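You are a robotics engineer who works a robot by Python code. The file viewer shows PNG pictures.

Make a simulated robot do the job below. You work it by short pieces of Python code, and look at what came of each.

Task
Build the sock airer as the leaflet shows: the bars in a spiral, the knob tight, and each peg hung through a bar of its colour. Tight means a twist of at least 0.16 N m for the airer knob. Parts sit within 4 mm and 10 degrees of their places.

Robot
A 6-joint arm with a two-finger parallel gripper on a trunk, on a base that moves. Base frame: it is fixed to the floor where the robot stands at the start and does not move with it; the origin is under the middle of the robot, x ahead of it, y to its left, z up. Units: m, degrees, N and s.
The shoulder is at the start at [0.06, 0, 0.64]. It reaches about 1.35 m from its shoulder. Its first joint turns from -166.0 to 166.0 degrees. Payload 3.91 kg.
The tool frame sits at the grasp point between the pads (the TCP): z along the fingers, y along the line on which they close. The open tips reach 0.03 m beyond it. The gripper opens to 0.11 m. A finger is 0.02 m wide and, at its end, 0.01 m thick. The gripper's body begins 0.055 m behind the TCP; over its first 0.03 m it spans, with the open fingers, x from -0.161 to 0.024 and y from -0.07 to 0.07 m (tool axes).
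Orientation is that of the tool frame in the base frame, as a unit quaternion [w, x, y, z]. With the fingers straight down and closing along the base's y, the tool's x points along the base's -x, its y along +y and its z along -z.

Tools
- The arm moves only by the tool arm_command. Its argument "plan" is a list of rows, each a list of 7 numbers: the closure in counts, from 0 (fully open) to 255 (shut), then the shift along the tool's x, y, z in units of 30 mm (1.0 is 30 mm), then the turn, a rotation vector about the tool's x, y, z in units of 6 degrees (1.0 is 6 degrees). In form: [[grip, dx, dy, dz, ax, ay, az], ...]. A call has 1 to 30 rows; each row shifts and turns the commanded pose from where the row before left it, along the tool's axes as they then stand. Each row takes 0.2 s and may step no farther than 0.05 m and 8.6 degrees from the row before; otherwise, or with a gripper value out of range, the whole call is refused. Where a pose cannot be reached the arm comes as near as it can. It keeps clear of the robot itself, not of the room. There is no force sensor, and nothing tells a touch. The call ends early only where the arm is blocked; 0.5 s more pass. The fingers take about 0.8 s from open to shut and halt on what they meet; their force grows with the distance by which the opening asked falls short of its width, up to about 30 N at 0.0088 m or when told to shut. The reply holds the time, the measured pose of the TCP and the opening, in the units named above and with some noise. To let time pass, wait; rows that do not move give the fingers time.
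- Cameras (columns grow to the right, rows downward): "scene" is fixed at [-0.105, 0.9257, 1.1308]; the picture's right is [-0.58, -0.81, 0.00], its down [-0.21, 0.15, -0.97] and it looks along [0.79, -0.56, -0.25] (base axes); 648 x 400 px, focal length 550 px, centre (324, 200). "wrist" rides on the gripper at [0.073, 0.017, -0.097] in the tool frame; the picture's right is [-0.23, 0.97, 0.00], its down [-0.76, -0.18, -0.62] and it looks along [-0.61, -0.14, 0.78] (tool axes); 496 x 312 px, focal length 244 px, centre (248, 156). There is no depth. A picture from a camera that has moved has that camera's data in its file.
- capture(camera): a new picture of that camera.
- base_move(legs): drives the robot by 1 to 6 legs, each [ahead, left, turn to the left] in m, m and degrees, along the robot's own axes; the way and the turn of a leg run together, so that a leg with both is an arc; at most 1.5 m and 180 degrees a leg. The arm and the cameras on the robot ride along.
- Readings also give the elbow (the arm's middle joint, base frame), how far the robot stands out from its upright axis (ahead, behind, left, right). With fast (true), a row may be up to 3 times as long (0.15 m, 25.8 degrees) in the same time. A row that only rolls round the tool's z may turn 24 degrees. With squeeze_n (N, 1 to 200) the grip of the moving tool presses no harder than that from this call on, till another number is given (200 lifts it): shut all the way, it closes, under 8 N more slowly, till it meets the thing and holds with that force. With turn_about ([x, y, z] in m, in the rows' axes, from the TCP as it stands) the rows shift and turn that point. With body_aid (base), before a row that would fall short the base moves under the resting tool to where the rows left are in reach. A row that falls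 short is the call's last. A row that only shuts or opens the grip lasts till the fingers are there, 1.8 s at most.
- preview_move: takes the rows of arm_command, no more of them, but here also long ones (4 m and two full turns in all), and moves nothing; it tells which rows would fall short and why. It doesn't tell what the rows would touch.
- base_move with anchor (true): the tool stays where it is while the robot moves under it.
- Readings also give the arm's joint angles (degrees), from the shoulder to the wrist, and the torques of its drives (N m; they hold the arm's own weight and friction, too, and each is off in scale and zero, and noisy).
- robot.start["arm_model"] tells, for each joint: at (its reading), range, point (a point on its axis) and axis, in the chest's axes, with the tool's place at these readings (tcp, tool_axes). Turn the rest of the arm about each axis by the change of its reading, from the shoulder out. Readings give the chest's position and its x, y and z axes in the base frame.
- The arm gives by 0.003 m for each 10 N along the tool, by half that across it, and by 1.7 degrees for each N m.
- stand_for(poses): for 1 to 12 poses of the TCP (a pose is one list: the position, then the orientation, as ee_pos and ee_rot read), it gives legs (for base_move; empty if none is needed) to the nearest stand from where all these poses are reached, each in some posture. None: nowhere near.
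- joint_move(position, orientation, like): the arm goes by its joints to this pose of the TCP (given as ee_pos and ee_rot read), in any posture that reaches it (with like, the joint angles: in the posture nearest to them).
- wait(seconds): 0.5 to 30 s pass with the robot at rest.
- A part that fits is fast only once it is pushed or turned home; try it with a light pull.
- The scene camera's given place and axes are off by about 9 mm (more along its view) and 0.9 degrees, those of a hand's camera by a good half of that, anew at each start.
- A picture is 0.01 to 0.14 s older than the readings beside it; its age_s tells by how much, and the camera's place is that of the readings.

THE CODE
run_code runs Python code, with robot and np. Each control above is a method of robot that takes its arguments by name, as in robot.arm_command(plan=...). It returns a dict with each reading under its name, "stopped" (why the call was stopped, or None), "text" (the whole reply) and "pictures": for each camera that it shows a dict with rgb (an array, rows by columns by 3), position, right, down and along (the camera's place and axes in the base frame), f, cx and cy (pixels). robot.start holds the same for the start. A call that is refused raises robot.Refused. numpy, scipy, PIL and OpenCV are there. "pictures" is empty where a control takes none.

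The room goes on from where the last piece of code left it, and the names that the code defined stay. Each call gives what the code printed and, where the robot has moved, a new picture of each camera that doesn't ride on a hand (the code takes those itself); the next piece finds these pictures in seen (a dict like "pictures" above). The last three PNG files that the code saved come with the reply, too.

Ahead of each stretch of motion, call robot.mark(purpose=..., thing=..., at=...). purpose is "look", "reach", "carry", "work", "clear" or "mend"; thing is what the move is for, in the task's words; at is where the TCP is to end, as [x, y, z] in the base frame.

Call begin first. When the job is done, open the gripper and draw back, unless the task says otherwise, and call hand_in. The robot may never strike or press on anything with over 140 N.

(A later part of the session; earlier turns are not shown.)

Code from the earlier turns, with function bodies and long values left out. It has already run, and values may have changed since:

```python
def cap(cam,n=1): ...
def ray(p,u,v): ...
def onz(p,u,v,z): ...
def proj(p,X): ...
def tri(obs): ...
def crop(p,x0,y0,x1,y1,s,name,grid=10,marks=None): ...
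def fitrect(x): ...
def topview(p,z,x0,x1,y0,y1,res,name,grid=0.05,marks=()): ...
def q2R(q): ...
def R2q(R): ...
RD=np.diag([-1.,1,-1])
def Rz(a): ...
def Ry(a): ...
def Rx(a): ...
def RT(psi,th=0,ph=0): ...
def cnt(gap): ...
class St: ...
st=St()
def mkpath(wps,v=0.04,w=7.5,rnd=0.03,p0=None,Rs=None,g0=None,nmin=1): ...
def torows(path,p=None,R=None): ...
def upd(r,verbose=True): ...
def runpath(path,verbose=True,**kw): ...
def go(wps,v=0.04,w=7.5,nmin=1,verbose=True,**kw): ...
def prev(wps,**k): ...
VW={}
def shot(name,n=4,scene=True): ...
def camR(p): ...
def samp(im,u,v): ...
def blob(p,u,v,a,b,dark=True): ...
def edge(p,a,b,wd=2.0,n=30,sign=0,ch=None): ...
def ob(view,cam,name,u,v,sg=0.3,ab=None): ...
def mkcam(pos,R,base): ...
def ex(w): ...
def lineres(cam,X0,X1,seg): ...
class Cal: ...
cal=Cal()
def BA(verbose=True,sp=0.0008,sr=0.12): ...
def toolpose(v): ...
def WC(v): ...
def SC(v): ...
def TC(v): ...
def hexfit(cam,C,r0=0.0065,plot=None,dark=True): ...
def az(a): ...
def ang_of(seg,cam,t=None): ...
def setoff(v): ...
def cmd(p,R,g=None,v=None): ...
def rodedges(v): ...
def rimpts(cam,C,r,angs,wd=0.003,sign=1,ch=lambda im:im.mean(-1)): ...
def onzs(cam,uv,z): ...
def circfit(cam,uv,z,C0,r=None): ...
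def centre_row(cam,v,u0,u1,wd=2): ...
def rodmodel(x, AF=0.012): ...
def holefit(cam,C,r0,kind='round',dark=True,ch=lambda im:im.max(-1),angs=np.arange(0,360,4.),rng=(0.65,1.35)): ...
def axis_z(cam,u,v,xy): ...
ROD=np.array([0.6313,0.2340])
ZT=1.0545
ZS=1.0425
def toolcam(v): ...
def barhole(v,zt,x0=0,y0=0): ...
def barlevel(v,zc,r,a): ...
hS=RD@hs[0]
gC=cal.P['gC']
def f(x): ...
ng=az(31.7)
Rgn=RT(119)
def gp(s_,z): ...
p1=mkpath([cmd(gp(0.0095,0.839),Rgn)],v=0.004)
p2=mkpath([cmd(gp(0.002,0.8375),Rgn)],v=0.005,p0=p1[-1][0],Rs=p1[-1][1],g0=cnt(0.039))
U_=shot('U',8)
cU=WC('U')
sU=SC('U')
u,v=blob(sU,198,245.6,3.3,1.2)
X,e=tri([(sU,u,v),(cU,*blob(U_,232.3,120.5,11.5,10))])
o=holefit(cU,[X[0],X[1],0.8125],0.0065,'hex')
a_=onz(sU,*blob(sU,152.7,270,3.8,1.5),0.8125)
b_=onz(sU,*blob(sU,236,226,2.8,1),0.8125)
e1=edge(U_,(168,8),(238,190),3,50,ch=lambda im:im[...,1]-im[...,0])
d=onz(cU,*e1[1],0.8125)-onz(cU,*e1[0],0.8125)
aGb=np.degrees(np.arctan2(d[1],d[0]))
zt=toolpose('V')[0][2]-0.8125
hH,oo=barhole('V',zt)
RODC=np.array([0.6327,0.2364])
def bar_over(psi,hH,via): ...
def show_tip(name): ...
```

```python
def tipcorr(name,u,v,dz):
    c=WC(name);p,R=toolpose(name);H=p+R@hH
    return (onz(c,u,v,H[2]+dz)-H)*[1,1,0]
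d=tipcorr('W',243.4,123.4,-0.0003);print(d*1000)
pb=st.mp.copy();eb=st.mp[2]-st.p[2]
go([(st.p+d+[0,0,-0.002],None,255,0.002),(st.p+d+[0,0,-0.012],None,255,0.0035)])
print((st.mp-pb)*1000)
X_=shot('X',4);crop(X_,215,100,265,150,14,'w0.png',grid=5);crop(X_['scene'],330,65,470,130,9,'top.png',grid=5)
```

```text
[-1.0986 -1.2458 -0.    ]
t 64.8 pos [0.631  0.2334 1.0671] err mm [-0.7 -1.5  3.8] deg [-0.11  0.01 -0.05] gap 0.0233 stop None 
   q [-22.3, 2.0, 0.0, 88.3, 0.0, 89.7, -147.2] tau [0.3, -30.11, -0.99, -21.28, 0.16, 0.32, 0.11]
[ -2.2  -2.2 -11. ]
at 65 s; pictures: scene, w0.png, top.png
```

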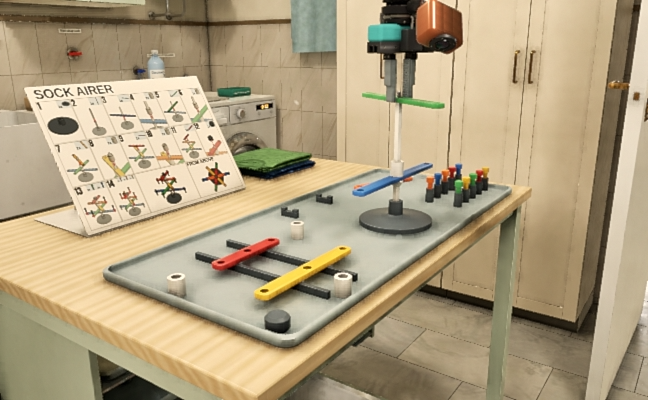

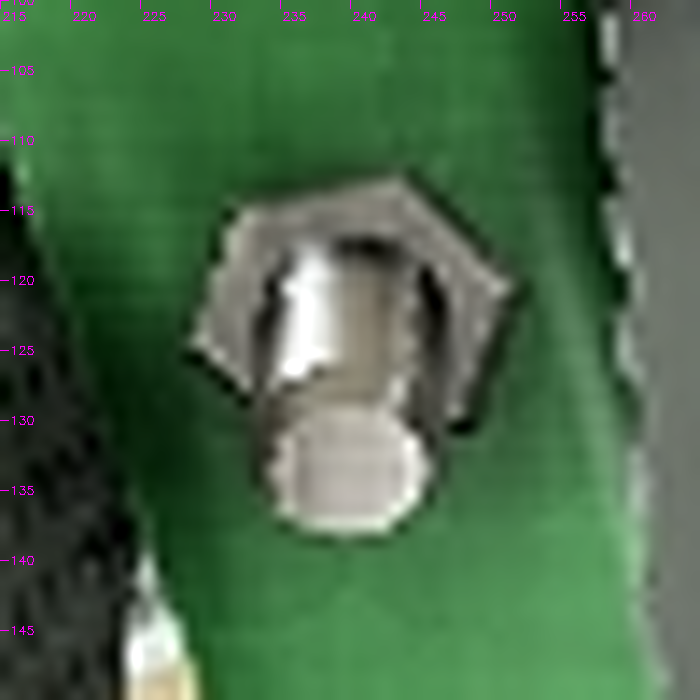

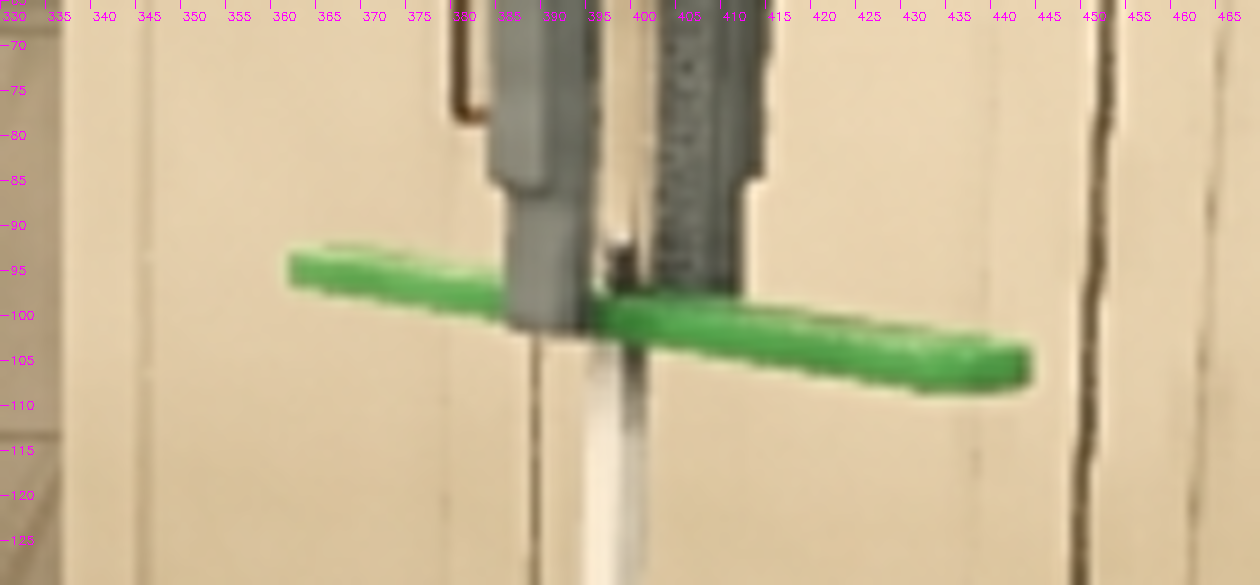

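```python
def slide_release(thing,z=1.0065,gap=0.04,dxy=(0,0)):
    go([([st.p[0]+dxy[0],st.p[1]+dxy[1],z],None,255,0.018)])
    assert abs(st.mp[2]-st.p[2])<0.0055
    robot.mark(purpose='clear',thing=thing,at=list(st.mp))
    runpath([(st.p,st.R,cnt(gap))],False)
DP=np.array([0,-0.0015,0.0025])
slide_release('green bar',dxy=(0.0003,0.0003))
Y_=shot('Y',2)
s3=cal.P['s3'];Rs=RT(125);st.dp=DP.copy();st.dR=np.eye(3)
robot.mark(purpose='reach',thing='spacer',at=[s3[0],s3[1],0.8485])
go([(st.p+0.032*az(169.5)+[0,0,0.015],None,None,0.02),(st.p+0.032*az(169.5)+[0,0.04,0.025],RT(160),None,0.03),cmd([0.665,0.42,0.98],RT(130)),cmd([s3[0],s3[1],0.91],Rs),cmd([s3[0],s3[1],0.885],Rs,None,0.02)])
def look_round(name,P,r0,kind='round'):
    w=shot(name,4);c=WC(name);o=holefit(c,P,r0,kind);print(o,(o[0]-P)*1000)
    crop(w,100,0,400,220,3,'w0.png',grid=20,marks=proj(c,np.array([o[0]])));return o[0]
X=look_round('Z',s3,0.0072)
crop(VW['Z']['scene'],340,80,460,240,5,'top.png',grid=10)
```

```text
t 66.3 pos [0.6307 0.2333 1.0077] err mm [-1.3 -1.9  1.2] deg [-0.1   0.12 -0.05] gap 0.0233 stop None 
   q [-22.3, 1.9, 0.0, 94.4, 0.0, 83.7, -147.2] tau [1.06, -28.88, -0.73, -22.15, 0.21, 0.34, 0.04]
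t 69.8 pos [0.6755 0.4289 0.885 ] err mm [ 1.3 -2.8  2.5] deg [ 0.05 -0.15  0.23] gap 0.0404 stop None 
   q [-35.0, 15.8, 0.0, 89.9, -0.1, 73.9, -90.3] tau [1.38, -43.68, -1.45, -22.15, 0.36, 0.22, 0.13]
(array([0.674 , 0.4299, 0.8327]), np.float64(14.48), 0, 0.08) [-0.1259 -0.2348  0.    ]
at 70 s; pictures: scene, w0.png, top.png
```

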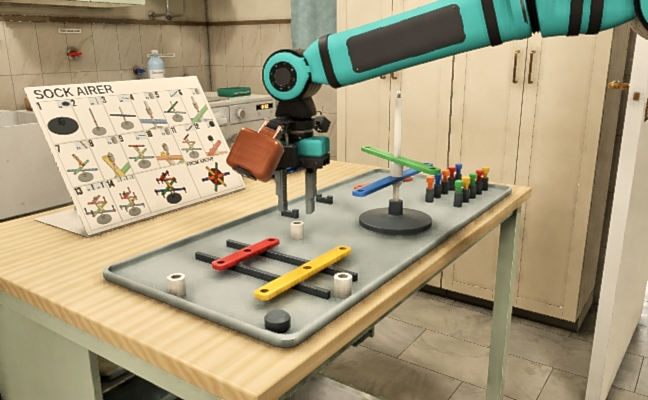

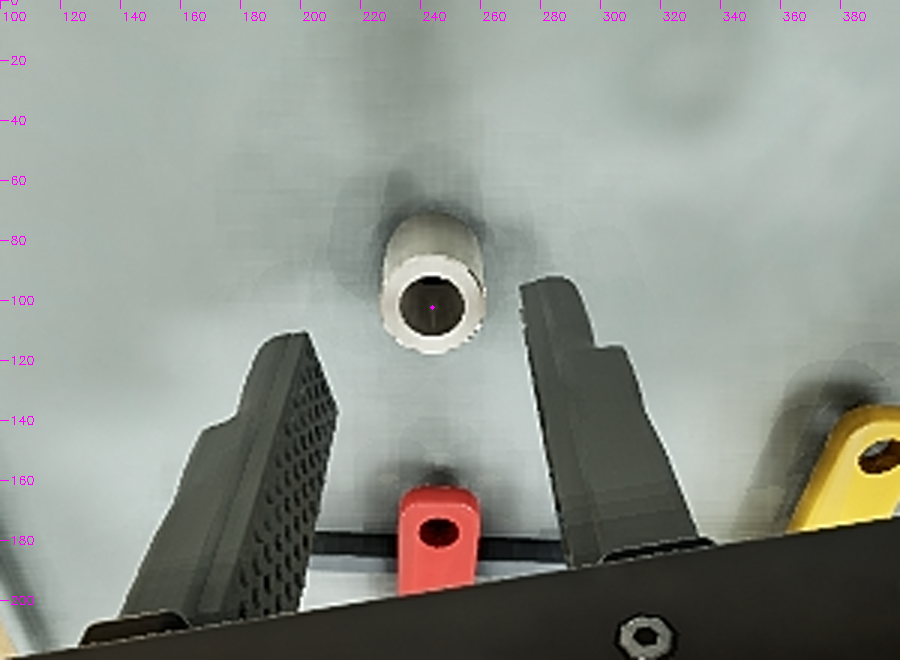

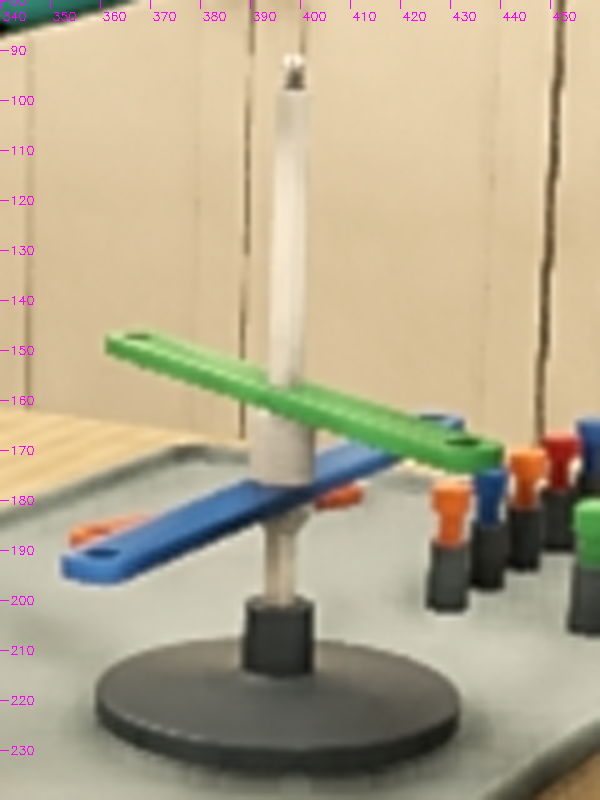

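```python
def blendoff(name,k=0.7):
    setoff(name);st.dp=st.dp*k+(1-k)*DP
def grab_spacer(name,X,R,z=0.8485):
    global hS
    blendoff(name)
    go([cmd([X[0],X[1],z],R,cnt(0.036))],v=0.015)
    runpath([(st.p,st.R,255)])
    shot(name+'g',4);zt=toolpose(name+'g')[0][2]-0.8327
    hs=holefit(toolcam(name+'g'),[0,0,-zt],0.0072,'round');print(zt,hs);hS=RD@hs[0]
    assert 0.02<st.last['finger_gap']<0.026
RODC=np.array([0.6323,0.2359])
def spacer_over(psi,via):
    R=RT(psi);tg=np.r_[RODC,ZT+0.028+0.003-0.0022]-R@hS
    go([(st.p+[0,0,0.045],None,255,0.025)]+via+[(tg+[0,0,0.02],R,None),(tg,R,None,0.01)])
def show_sp(name):
    w=shot(name,8);c=WC(name);p,R=toolpose(name);H=p+R@hS;print('hole',H)
    V=[np.r_[H[:2],z]+0.00693*az(19.5+60*k) for k in range(6) for z in(ZS,1.0)]
    crop(w,215,55,270,115,14,'w0.png',grid=5,marks=proj(c,np.array(V)))
    s_=SC(name);M=[np.r_[H[:2],H[2]-0.028]+k*0.012*az(47) for k in(-1,0,1)]
    crop(w['scene'],380,65,420,115,18,'top.png',grid=5,marks=proj(s_,np.array(M)))
grab_spacer('Z',X,Rs)
robot.mark(purpose='carry',thing='spacer',at=[ROD[0],ROD[1],1.008])
spacer_over(109.5,[([0.655,0.34,1.11],RT(112),None)])
show_sp('AA')
```

```text
t 71.1 pos [0.6754 0.4305 0.8498] err mm [ 2.4 -1.4  3.4] deg [0.2  0.17 0.01] gap 0.0367 stop None 
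   q [-35.0, 16.7, 0.0, 92.5, 0.2, 70.8, -89.8] tau [0.02, -42.82, -0.74, -21.84, 0.11, 0.28, 0.12]
t 71.7 pos [0.6757 0.4306 0.8497] err mm [ 2.7 -1.3  3.3] deg [0.05 0.12 0.01] gap 0.0231 stop None 
   q [-35.0, 16.8, 0.0, 92.4, 0.2, 70.9, -89.8] tau [1.07, -42.86, -1.43, -21.04, 0.17, 0.22, -0.02]
0.016665420103560535 (array([-0.0001, -0.0002, -0.0167]), np.float64(14.6), 0, 0.05)
t 74.9 pos [0.632  0.2349 1.1031] err mm [-0.1 -1.   3.1] deg [0.16 0.03 0.29] gap 0.0231 stop None 
   q [-22.2, 2.3, 0.0, 84.1, 0.2, 93.4, -87.5] tau [0.38, -30.14, -0.85, -21.49, 0.35, 0.24, 0.08]
hole [0.6322 0.2342 1.086 ]
at 75 s; pictures: scene, w0.png, top.png
```

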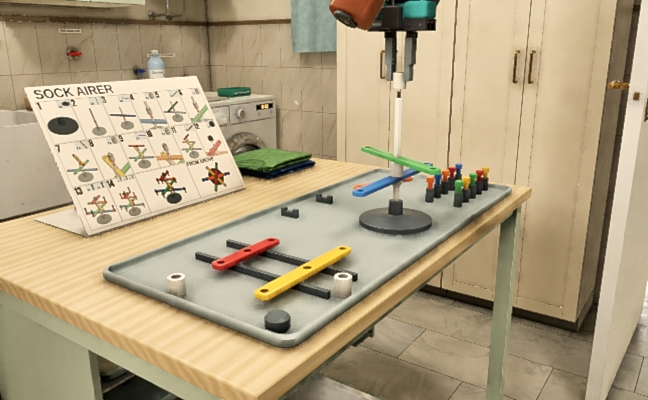

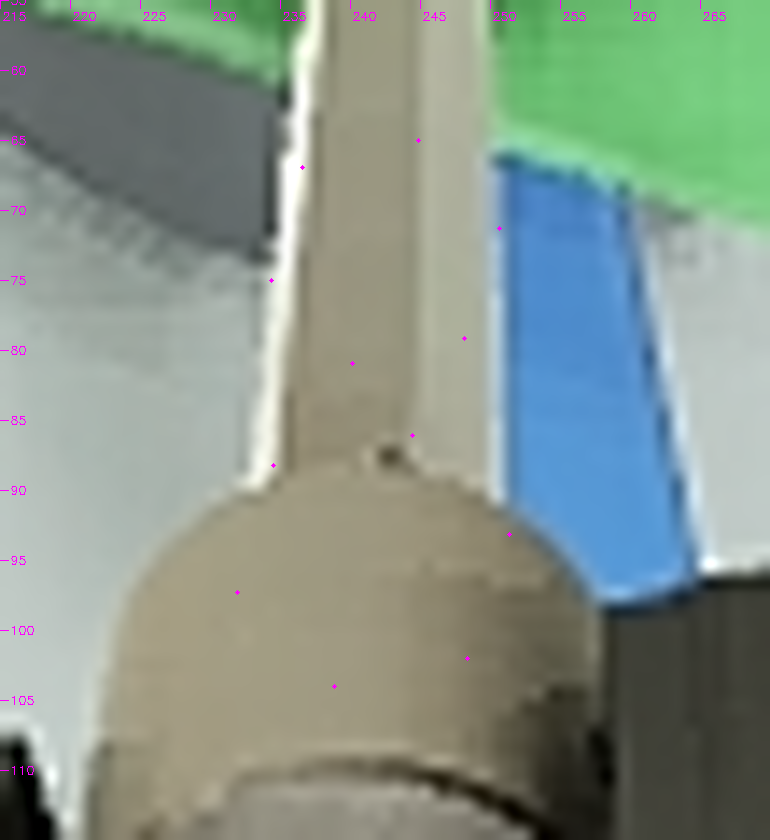

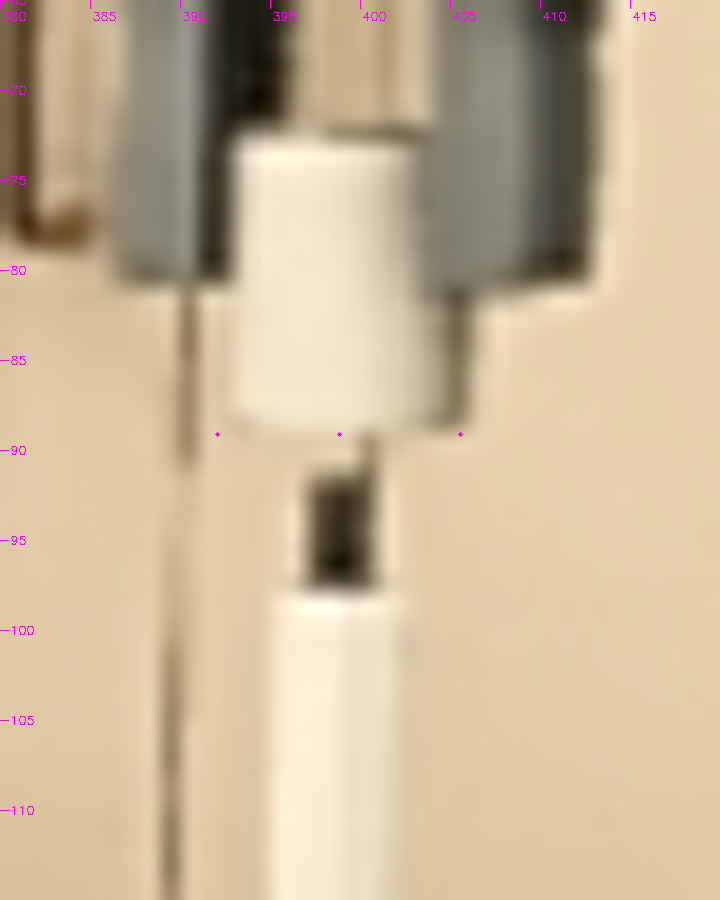

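```python
def ease_on(d,dz1,dz2,lim=0.0025):
    pb=st.mp.copy();cb=st.p.copy()
    go([(st.p+d+[0,0,-dz1],None,255,0.007),(st.p+d+[0,0,-dz2],None,255,0.004)])
    lag=(st.mp[2]-pb[2])-(st.p[2]-cb[2]);print('lag mm',lag*1000)
    assert lag<lim
ease_on(0.0007*az(93),0.011,0.025)
slide_release('spacer')
yC=cal.P['yC'];Rb=RT(109.5);st.dp=DP.copy();st.dR=np.eye(3)
robot.mark(purpose='reach',thing='yellow bar',at=[yC[0],yC[1],0.846])
go([(st.p+0.04*az(109.5)+[0,0,0.012],None,None,0.025),cmd([0.53,0.48,0.96],Rb),cmd([yC[0],yC[1],0.905],Rb),cmd([yC[0],yC[1],0.878],Rb,None,0.02)])
X=look_round('AB',yC,0.0065,'hex')
crop(VW['AB']['scene'],340,80,460,240,5,'top.png',grid=10)
```

```text
t 76.5 pos [0.632  0.2351 1.0767] err mm [-0.  -1.5  1.7] deg [0.16 0.03 0.29] gap 0.0231 stop None 
   q [-22.4, 2.0, 0.0, 87.1, 0.2, 90.7, -87.4] tau [0.3, -29.57, -1.54, -21.39, 0.15, 0.22, 0.12]
lag mm -1.4000000000000679
t 78.0 pos [0.6301 0.2354 1.0094] err mm [-1.9 -1.2  2.9] deg [0.32 0.05 0.29] gap 0.0231 stop None 
   q [-22.3, 1.9, 0.0, 94.4, 0.3, 83.6, -87.5] tau [1.39, -29.05, -0.41, -22.2, 0.12, 0.09, -0.01]
t 81.8 pos [0.5097 0.5163 0.8776] err mm [-1.7 -2.6  2.1] deg [-0.04 -0.25  0.29] gap 0.0398 stop None 
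   q [-49.0, 10.0, 0.0, 98.7, -0.3, 71.1, -60.6] tau [0.58, -37.8, -1.02, -22.12, 0.23, 0.15, 0.07]
(array([0.5114, 0.518 , 0.8248]), np.float64(12.48), np.float64(49.4), 0.06) [-0.0554  0.609   0.    ]
at 82 s; pictures: scene, w0.png, top.png
```

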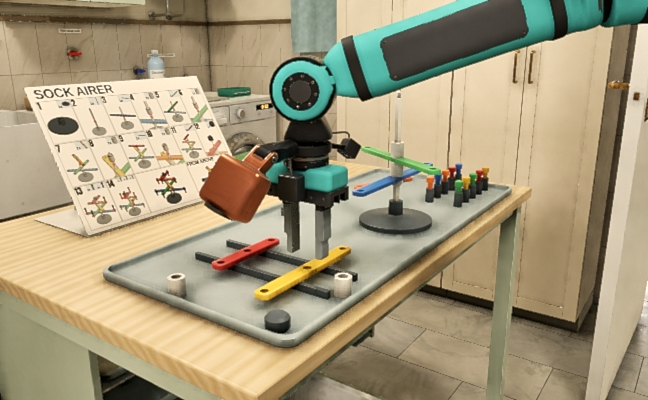

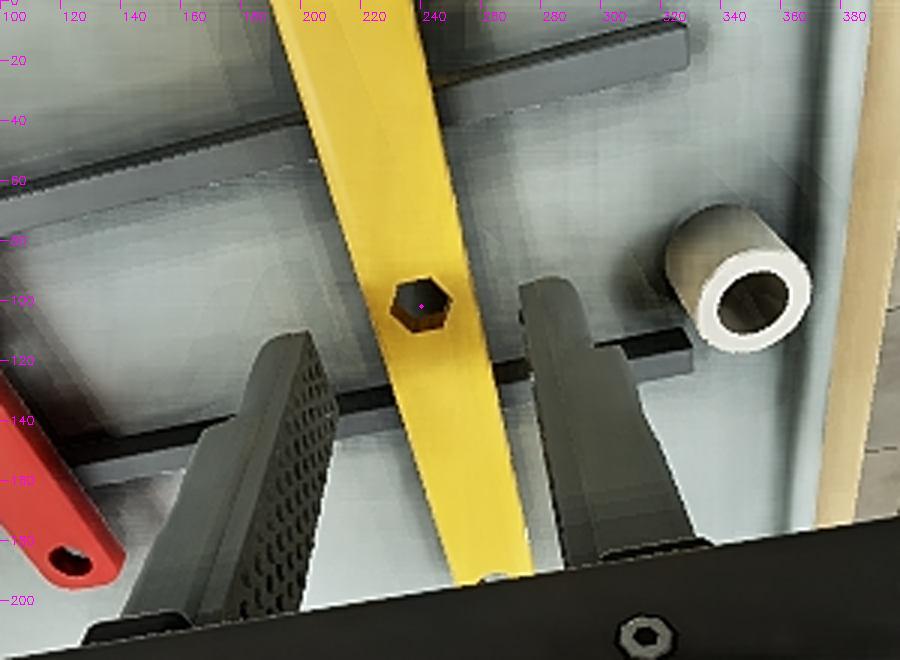

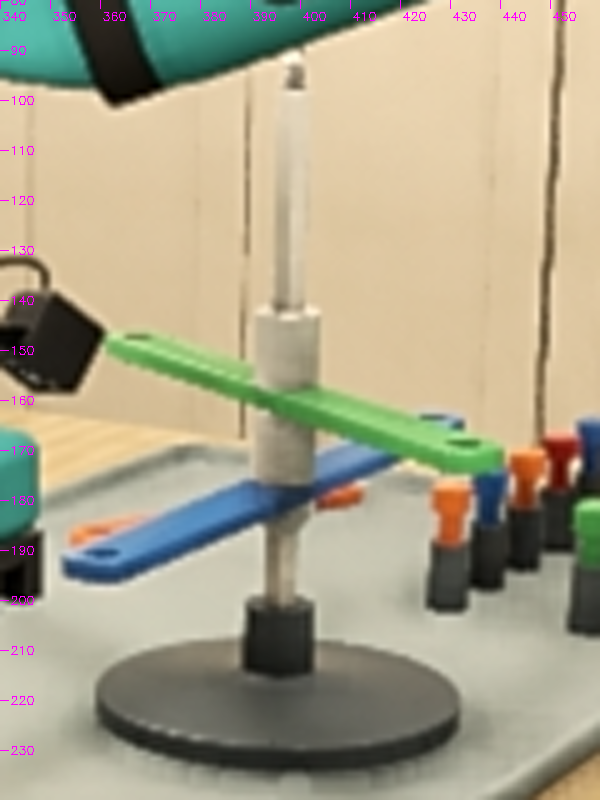

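```python
def grab_bar(name,X,R,z,ztop):
    global hH
    blendoff(name)
    go([cmd([X[0],X[1],z],R,cnt(0.036))],v=0.015)
    runpath([(st.p,st.R,255)])
    shot(name+'g',4);zt=toolpose(name+'g')[0][2]-ztop;hH,oo=barhole(name+'g',zt);print(hH,oo)
    assert 0.02<st.last['finger_gap']<0.026
o=holefit(WC('AB'),cal.P['s1'],0.0072);print(o);ob('AB','w','s1',*proj(WC('AB'),o[0]),0.25);ob('AB','w','yC',*proj(WC('AB'),X),0.25)
grab_bar('AB',X,Rb,0.8465,0.8249)
robot.mark(purpose='carry',thing='yellow bar',at=[ROD[0],ROD[1],1.008])
bar_over(49.5,hH,[([0.56,0.40,1.10],RT(75),None)])
show_tip('AC')
```

```text
(array([0.4418, 0.5054, 0.8327]), np.float64(14.51), 0, 0.08)
t 82.7 pos [0.5133 0.5173 0.8471] err mm [ 1.2 -2.7  2.7] deg [-0.06  0.05 -0.02] gap 0.0371 stop None 
   q [-48.8, 11.0, 0.0, 100.5, 0.2, 68.3, -60.5] tau [1.46, -38.28, -1.47, -21.17, 0.18, 0.23, 0.04]
t 83.5 pos [0.5129 0.5169 0.8463] err mm [ 0.8 -3.1  1.9] deg [-0.09  0.21 -0.02] gap 0.0234 stop None 
   q [-48.8, 11.0, 0.0, 100.6, 0.2, 68.4, -60.5] tau [1.42, -38.27, -1.77, -21.66, 0.19, 0.25, 0.01]
[-0.0003 -0.0001  0.0216] (np.float64(12.45), np.float64(59.8), 0.07)
t 87.6 pos [0.6328 0.2329 1.0752] err mm [ 0.8 -2.8  2. ] deg [ 0.21  0.1  -0.11] gap 0.0234 stop None 
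   q [-22.1, 2.1, 0.0, 87.2, 0.2, 90.5, -27.3] tau [0.71, -30.92, -1.22, -22.09, 0.18, -0.07, 0.06]
[240.7642 126.3822]
at 88 s; pictures: scene, w0.png, top.png
```

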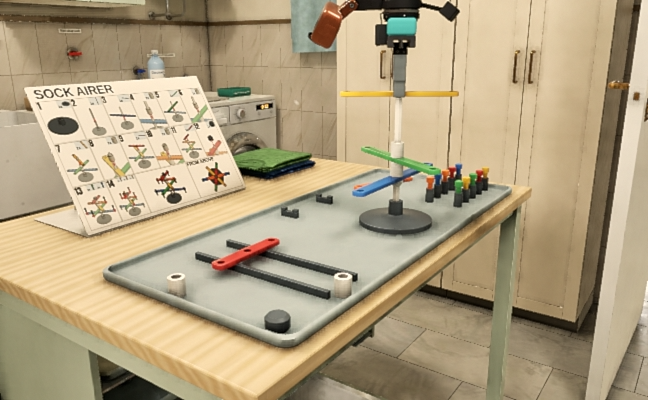

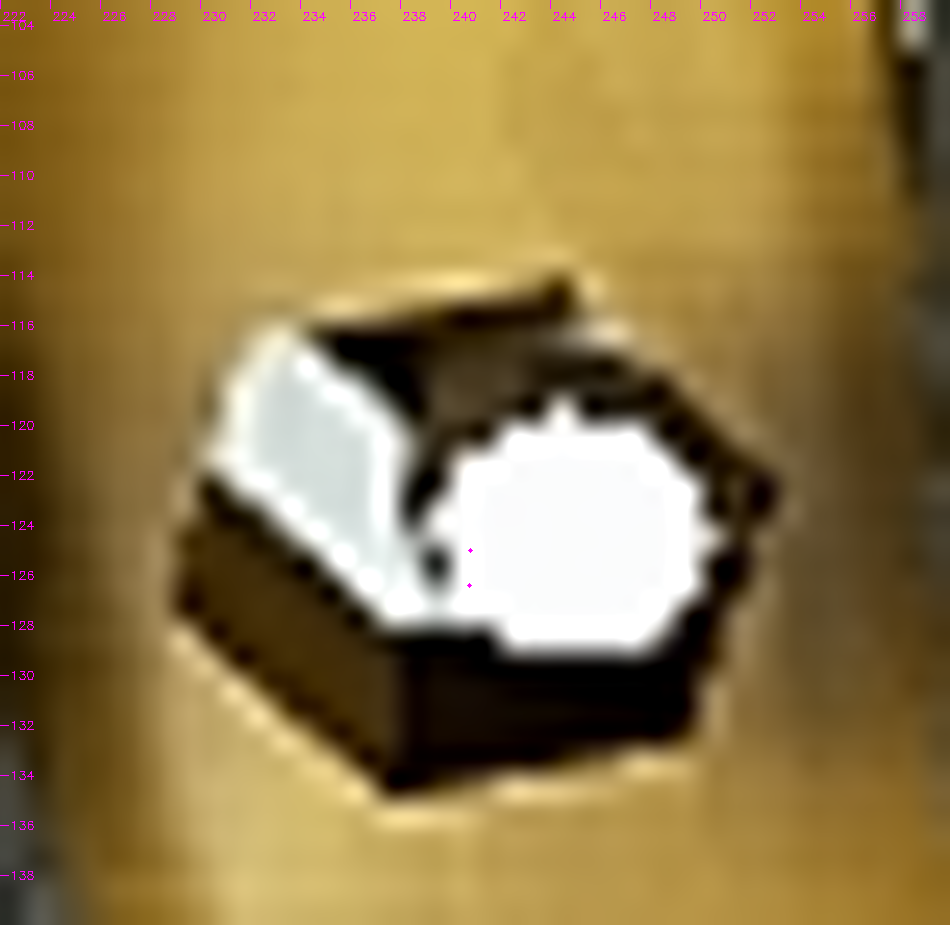

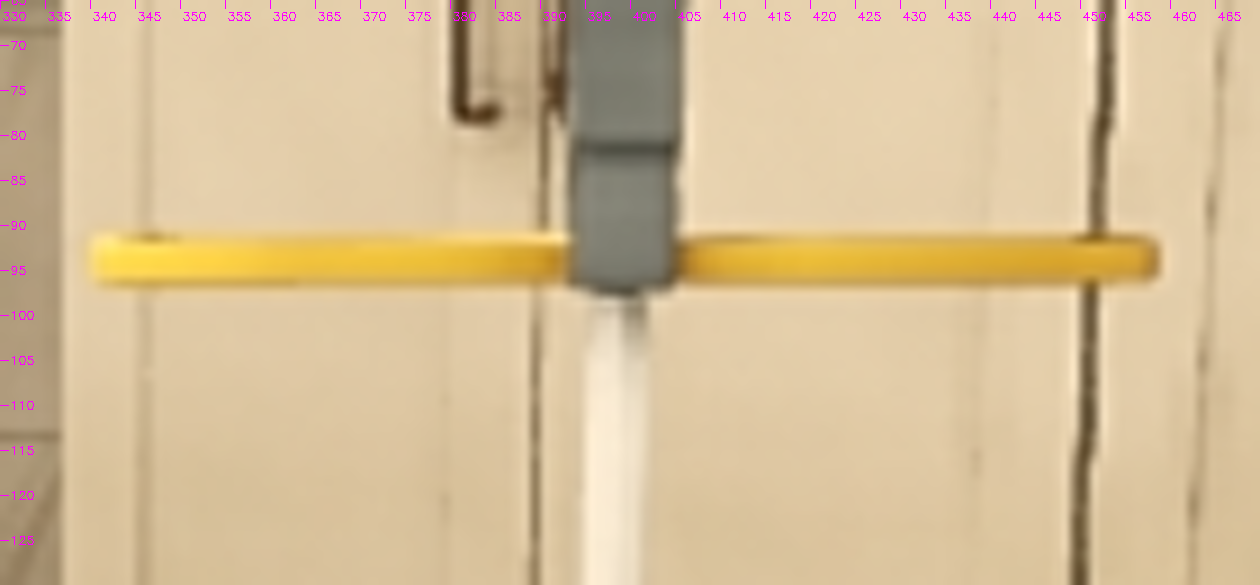

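```python
d=tipcorr('AC',245.0,124.3,0.0008);print(d*1000)
pb=st.mp.copy()
go([(st.p+0.9*d+[0,0,-0.0005],None,255,0.0015),(st.p+0.9*d+[0,0,-0.009],None,255,0.003)])
print((st.mp-pb)*1000)
w=shot('AD',4);crop(w,215,100,265,150,14,'w0.png',grid=5);crop(w['scene'],330,65,470,130,9,'top.png',grid=5)
```

```text
[-2.1711  1.3808  0.    ]
t 89.3 pos [0.6307 0.2349 1.0679] err mm [ 0.6 -2.   3.7] deg [ 0.21  0.1  -0.11] gap 0.0234 stop None 
   q [-22.3, 1.9, 0.0, 88.4, 0.2, 89.5, -27.1] tau [0.15, -30.41, -1.19, -21.24, 0.25, 0.23, 0.09]
[-2.1  2.  -7.3]
at 89 s; pictures: scene, w0.png, top.png
```

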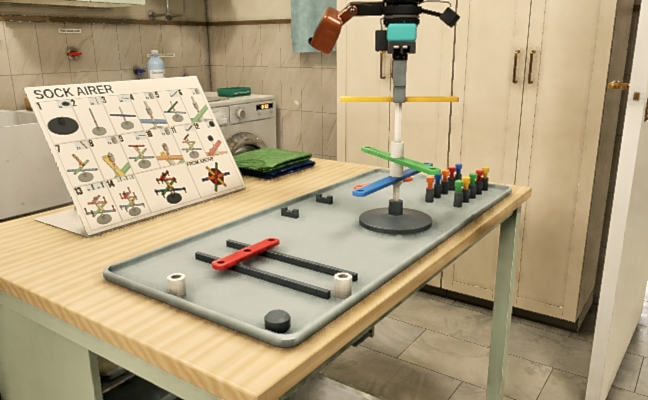

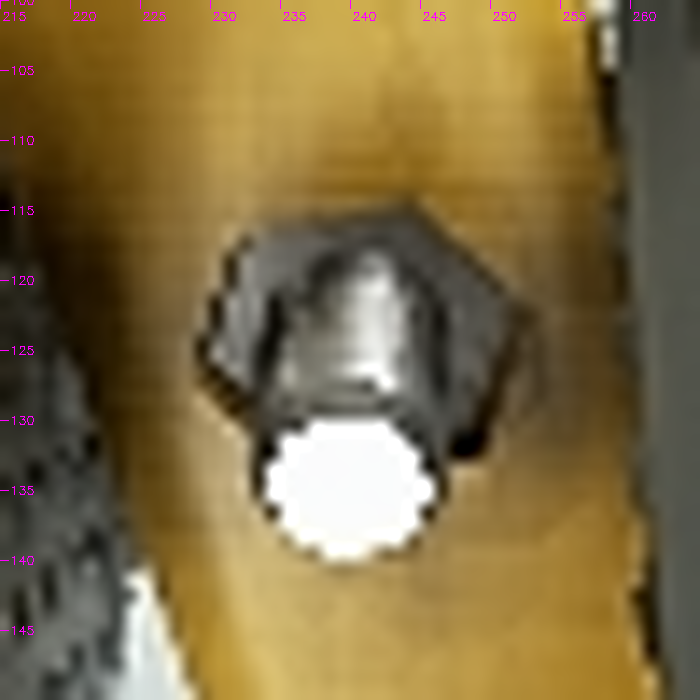

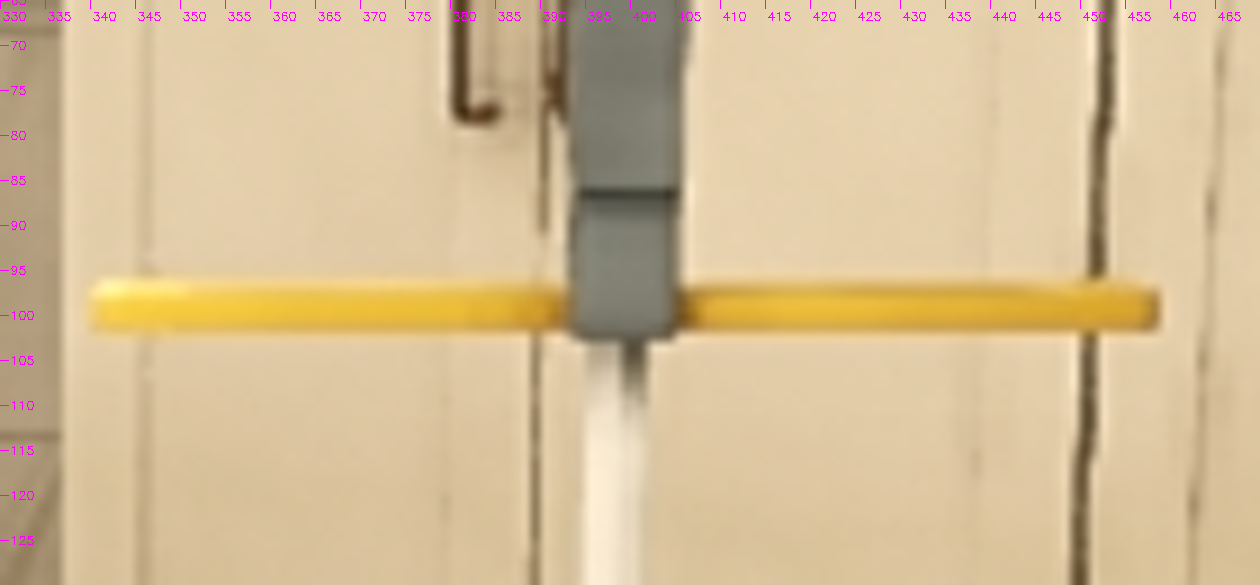

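```python
slide_release('yellow bar',dxy=(0.0003,0))
s1=cal.P['s1'];Rs=RT(60);st.dp=DP.copy();st.dR=np.eye(3)
robot.mark(purpose='reach',thing='spacer',at=[s1[0],s1[1],0.8495])
p_=st.p.copy()
go([(p_+0.032*az(49.5)+[0,0,0.015],None,None,0.02),(p_+0.032*az(49.5)+[-0.015,0.045,0.025],None,None,0.03),cmd([0.47,0.48,0.98],Rs),cmd([s1[0],s1[1],0.91],Rs),cmd([s1[0],s1[1],0.885],Rs,None,0.02)])
X=look_round('AE',s1,0.0072)
crop(VW['AE']['scene'],340,80,470,240,5,'top.png',grid=10)
```

```text
t 90.7 pos [0.6316 0.2338 1.0096] err mm [ 1.2 -3.1  3.1] deg [ 0.21  0.1  -0.11] gap 0.0234 stop None 
   q [-22.2, 1.8, 0.0, 94.5, 0.2, 83.6, -27.2] tau [0.35, -30.38, -1.35, -22.56, 0.16, 0.13, 0.19]
t 94.8 pos [0.4396 0.503  0.8864] err mm [-2.5 -2.8  3.9] deg [-0.04 -0.16 -0.16] gap 0.0404 stop None 
   q [-53.0, 4.6, 0.0, 104.3, 0.0, 70.9, -6.9] tau [1.19, -31.85, -1.27, -21.19, 0.17, -0.07, 0.11]
(array([0.4426, 0.5046, 0.8327]), np.float64(14.44), 0, 0.09) [0.4484 0.2888 0.    ]
at 95 s; pictures: scene, w0.png, top.png
```

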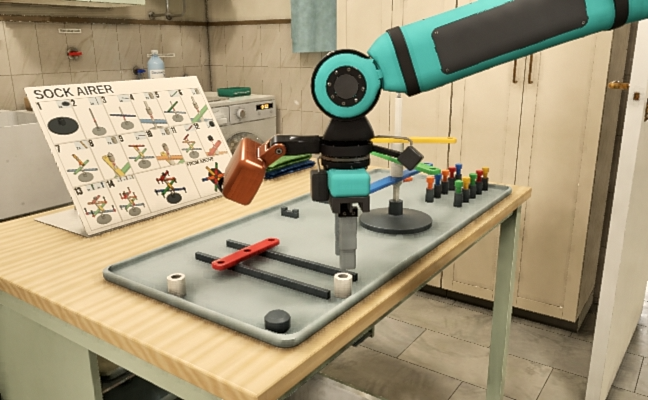

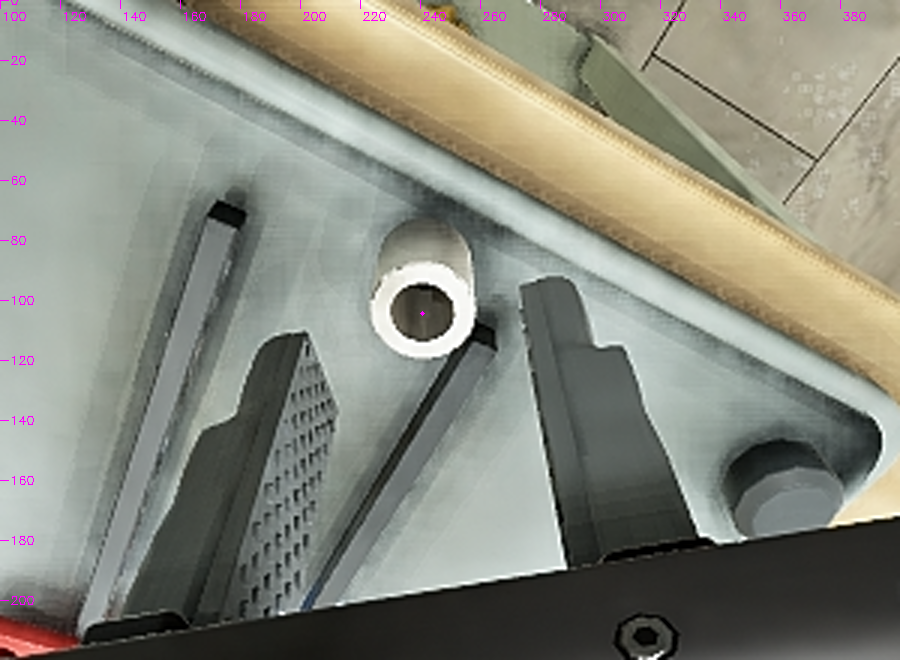

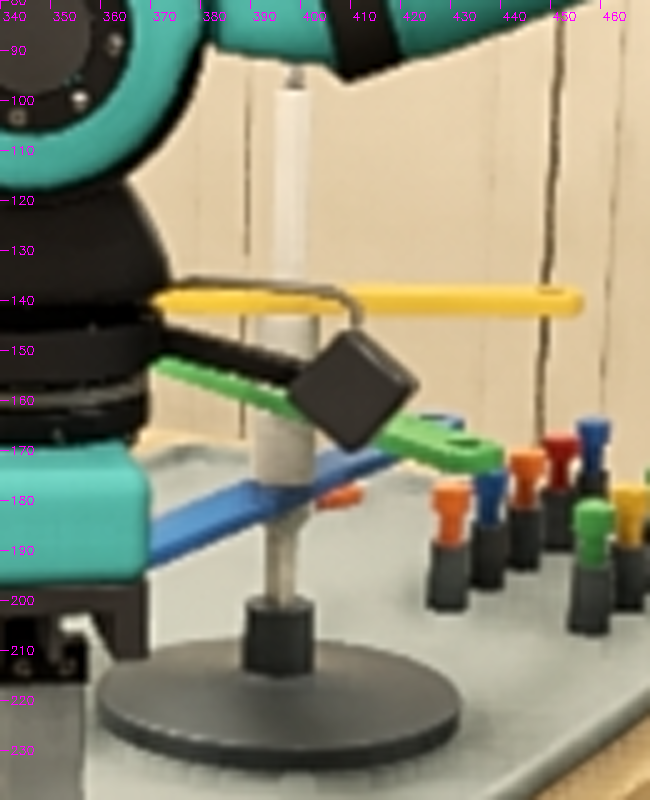

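```python
grab_spacer('AE',X,Rs,0.8495)
RODC=np.array([0.6318,0.2363])
robot.mark(purpose='carry',thing='spacer',at=[ROD[0],ROD[1],1.016])
spacer_over(70,[([0.56,0.34,1.11],RT(67),None)])
show_sp('AF')
```

```text
t 96.1 pos [0.4413 0.5047 0.8505] err mm [-3.  -2.7  4.4] deg [ 0.03 -0.05 -0.29] gap 0.0365 stop None 
   q [-52.9, 5.9, 0.0, 106.7, 0.0, 67.2, -7.0] tau [0.31, -33.43, -0.35, -21.15, -0.03, -0.05, 0.06]
t 97.1 pos [0.4415 0.5048 0.851 ] err mm [-2.8 -2.6  4.9] deg [-0.03  0.05 -0.14] gap 0.0231 stop None 
   q [-52.9, 5.9, 0.0, 106.6, 0.0, 67.4, -7.1] tau [0.21, -33.52, -0.49, -20.64, 0.11, 0.09, 0.08]
0.01796555796071342 (array([ 0.0005, -0.0002, -0.018 ]), np.float64(14.61), 0, 0.05)
t 100.7 pos [0.6311 0.2324 1.1051] err mm [-0.4 -3.5  3.8] deg [ 0.    0.   -0.11] gap 0.0231 stop None 
   q [-22.3, 2.3, 0.0, 83.9, -0.1, 93.6, -47.7] tau [0.14, -30.44, -1.22, -21.81, 0.24, 0.19, 0.12]
hole [0.6322 0.2329 1.0875]
at 101 s; pictures: scene, w0.png, top.png
```

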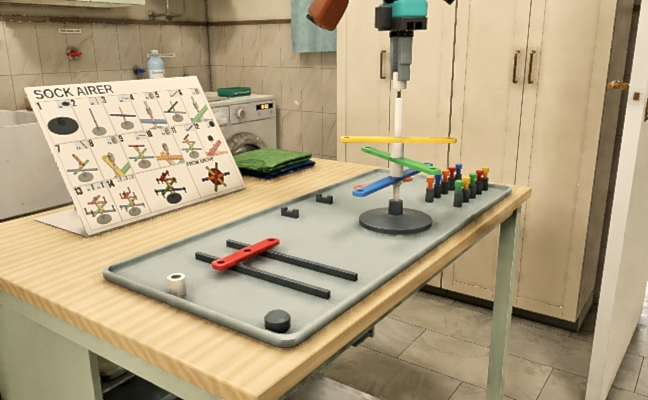

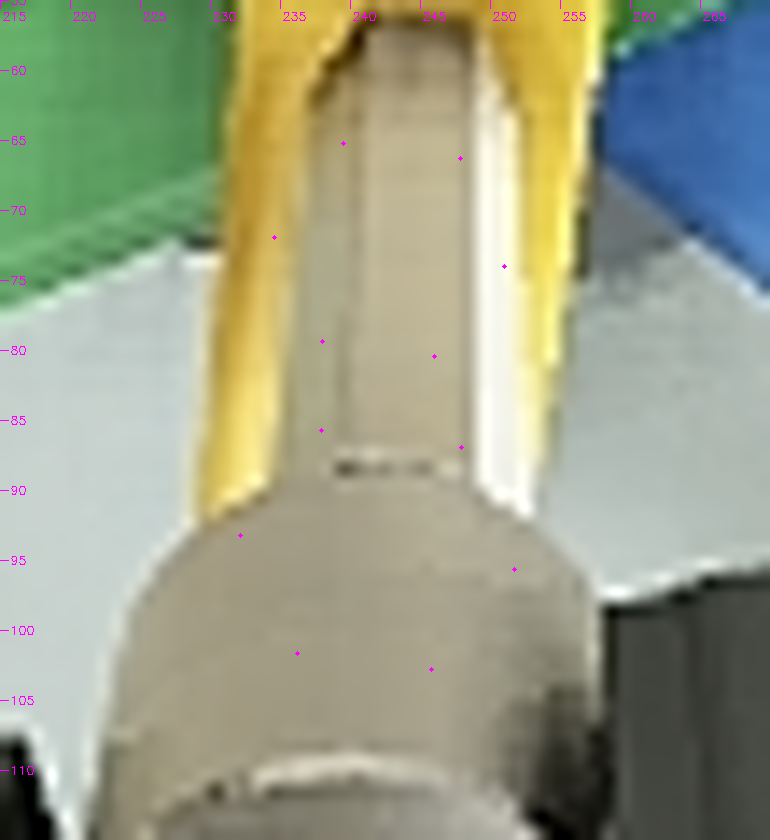

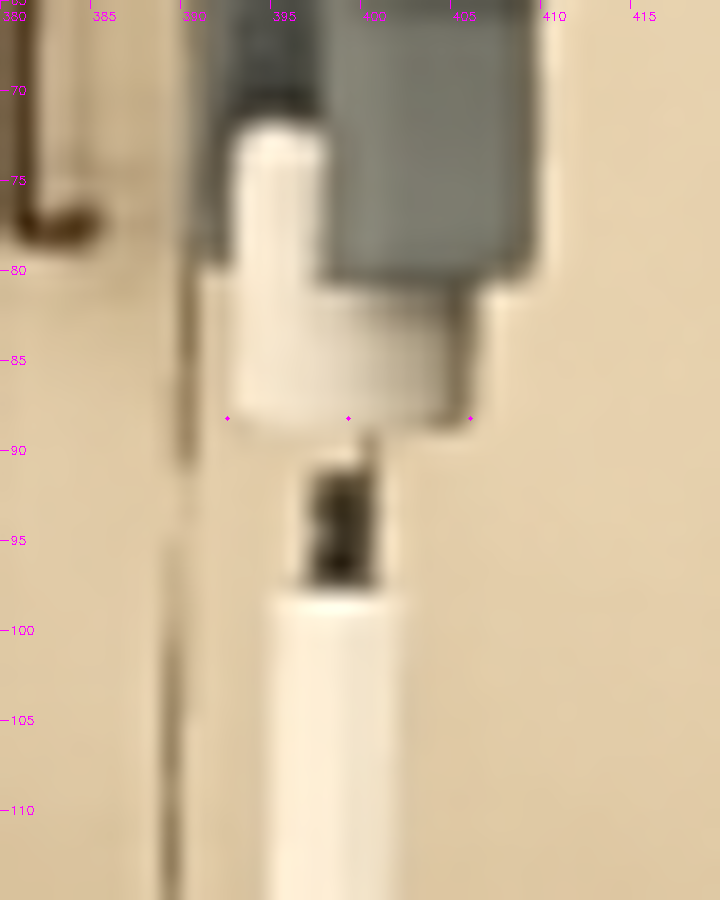

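```python
ease_on(0.001*az(144)+0.0007*az(50),0.012,0.026)
slide_release('spacer',z=0.998+hS[2]-0.002)
oC=cal.P['oC'];d=cal.P['oL']-cal.P['oR'];aO=np.degrees(np.arctan2(d[1],d[0]));print(oC,aO)
Ro=RT(aO);st.dp=DP.copy();st.dR=np.eye(3)
robot.mark(purpose='reach',thing='orange bar',at=[oC[0],oC[1],0.836])
p_=st.p.copy()
go([(p_-0.032*az(70)+[0,0,0.018],None,None,0.02),(p_-0.032*az(70)+[0.04,-0.025,0.028],None,None,0.03),cmd([0.84,0.07,0.99],Ro),cmd([oC[0],oC[1],0.90],Ro),cmd([oC[0],oC[1],0.868],Ro,None,0.02)])
X=look_round('AG',np.r_[oC[:2],0.8125],0.0065,'hex')
crop(VW['AG'],0,0,496,230,3,'w0.png',grid=20,marks=proj(WC('AG'),np.array([X])))
crop(VW['AG']['scene'],340,80,470,240,5,'top.png',grid=10)
```

```text
t 102.5 pos [0.6304 0.2351 1.079 ] err mm [-0.7 -2.   3.7] deg [-0.09 -0.07 -0.11] gap 0.0231 stop None 
   q [-22.5, 2.0, 0.0, 87.0, -0.1, 90.8, -47.5] tau [1.03, -29.54, -0.5, -22.01, 0.38, 0.18, -0.02]
lag mm -0.09999999999998899
t 104.1 pos [0.6315 0.2341 1.0179] err mm [ 0.4 -3.   3.9] deg [-0.09 -0.07 -0.11] gap 0.0231 stop None 
   q [-22.5, 1.7, 0.0, 93.8, -0.1, 84.2, -47.5] tau [-0.75, -29.88, -1.62, -20.85, 0.77, 0.27, 0.15]
[0.8711 0.0522 0.8116] 88.86568701350946
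t 108.2 pos [0.8725 0.0501 0.868 ] err mm [ 1.4 -3.6  2.5] deg [ 0.08  0.08 -0.  ] gap 0.0399 stop None 
   q [-3.6, 22.3, 0.0, 82.3, 0.1, 75.3, -85.3] tau [0.4, -49.05, -1.22, -21.14, 0.35, 0.15, 0.14]
(array([0.87  , 0.0531, 0.8125]), np.float64(12.4), np.float64(29.2), 0.06) [-1.1043  0.8814  0.    ]
at 108 s; pictures: scene, w0.png, top.png
```

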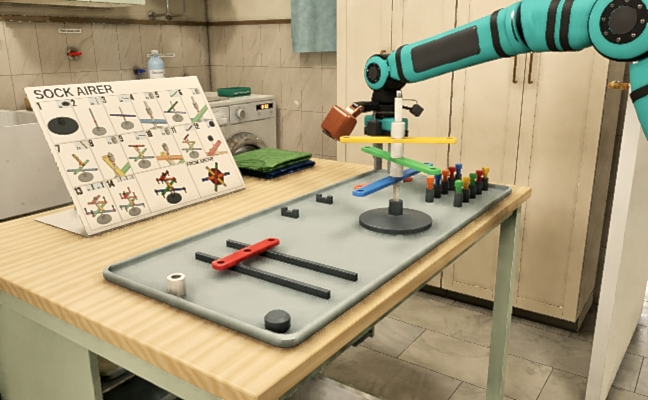

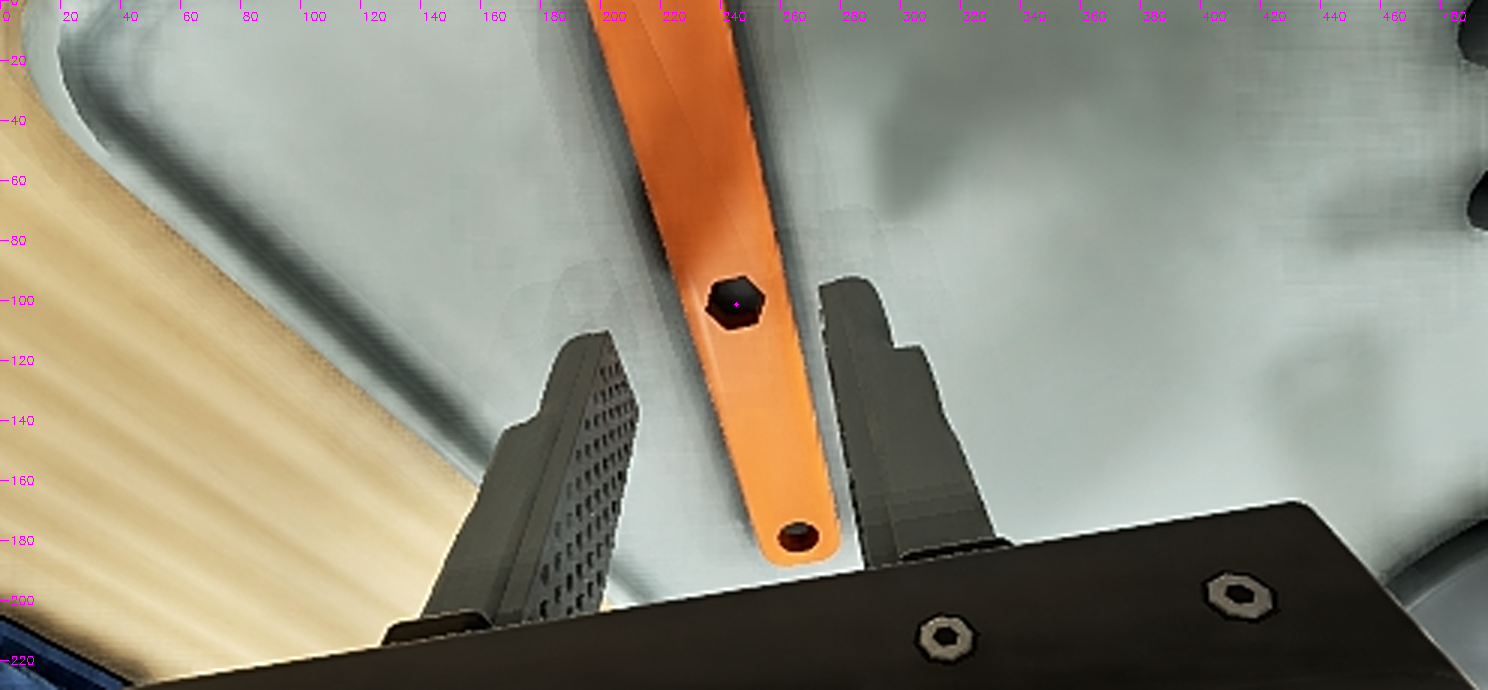

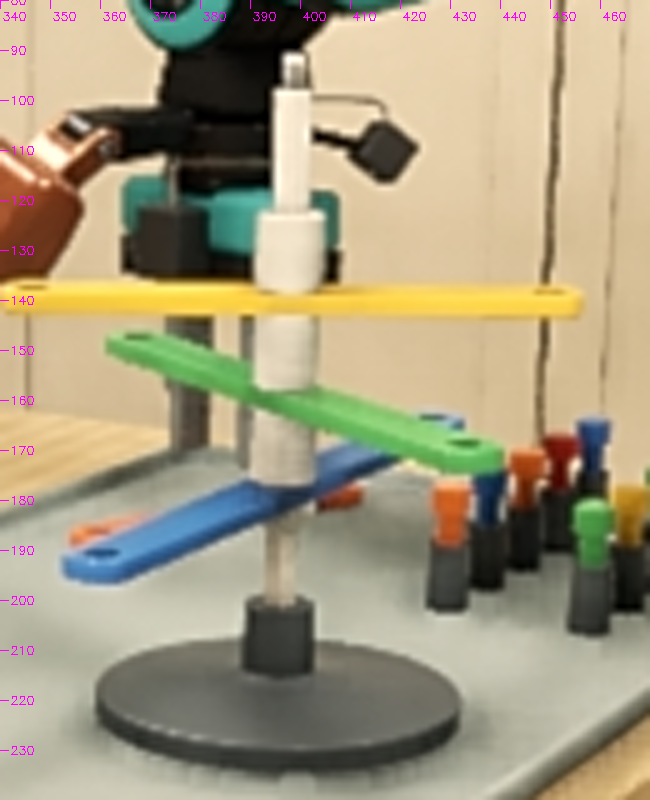

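```python
ob('AG','w','oC',*proj(WC('AG'),X),0.25);o=holefit(WC('AG'),np.r_[cal.P['oL'][:2],0.8125],0.006);print(o);ob('AG','w','oL',*proj(WC('AG'),o[0]),0.3)
grab_bar('AG',X,RT(89.1),0.8362,0.8125)
robot.mark(purpose='carry',thing='orange bar',at=[ROD[0],ROD[1],1.03])
bar_over(109.5,hH,[([0.77,0.125,1.10],RT(100),None)])
show_tip('AH')
```

```text
(array([0.871 , 0.1289, 0.8125]), np.float64(11.91), 0, 0.08)
t 109.2 pos [0.87   0.0542 0.8359] err mm [ 0.4 -1.6  2.2] deg [ 0.1   0.21 -0.28] gap 0.0369 stop None 
   q [-3.8, 22.7, 0.0, 85.0, 0.0, 72.1, -85.1] tau [0.58, -50.23, -1.0, -20.56, 0.33, 0.26, 0.08]
t 109.7 pos [0.872  0.0526 0.8365] err mm [ 2.4 -3.2  2.8] deg [0.02 0.29 0.21] gap 0.0235 stop None 
   q [-3.8, 22.8, 0.0, 84.8, 0.0, 72.3, -85.6] tau [0.52, -49.62, -1.33, -21.21, 0.19, 0.2, 0.06]
[-0.0001 -0.0002  0.0241] (np.float64(12.45), np.float64(0.2), 0.06)
t 114.0 pos [0.6317 0.2329 1.0793] err mm [ 0.1 -3.2  3.6] deg [ 0.13  0.19 -0.03] gap 0.0235 stop None 
   q [-22.2, 2.0, 0.0, 86.9, 0.1, 90.9, -87.2] tau [-0.24, -30.09, -1.46, -21.51, 0.13, 0.19, 0.12]
[240.5532 123.808 ]
at 114 s; pictures: scene, w0.png, top.png
```

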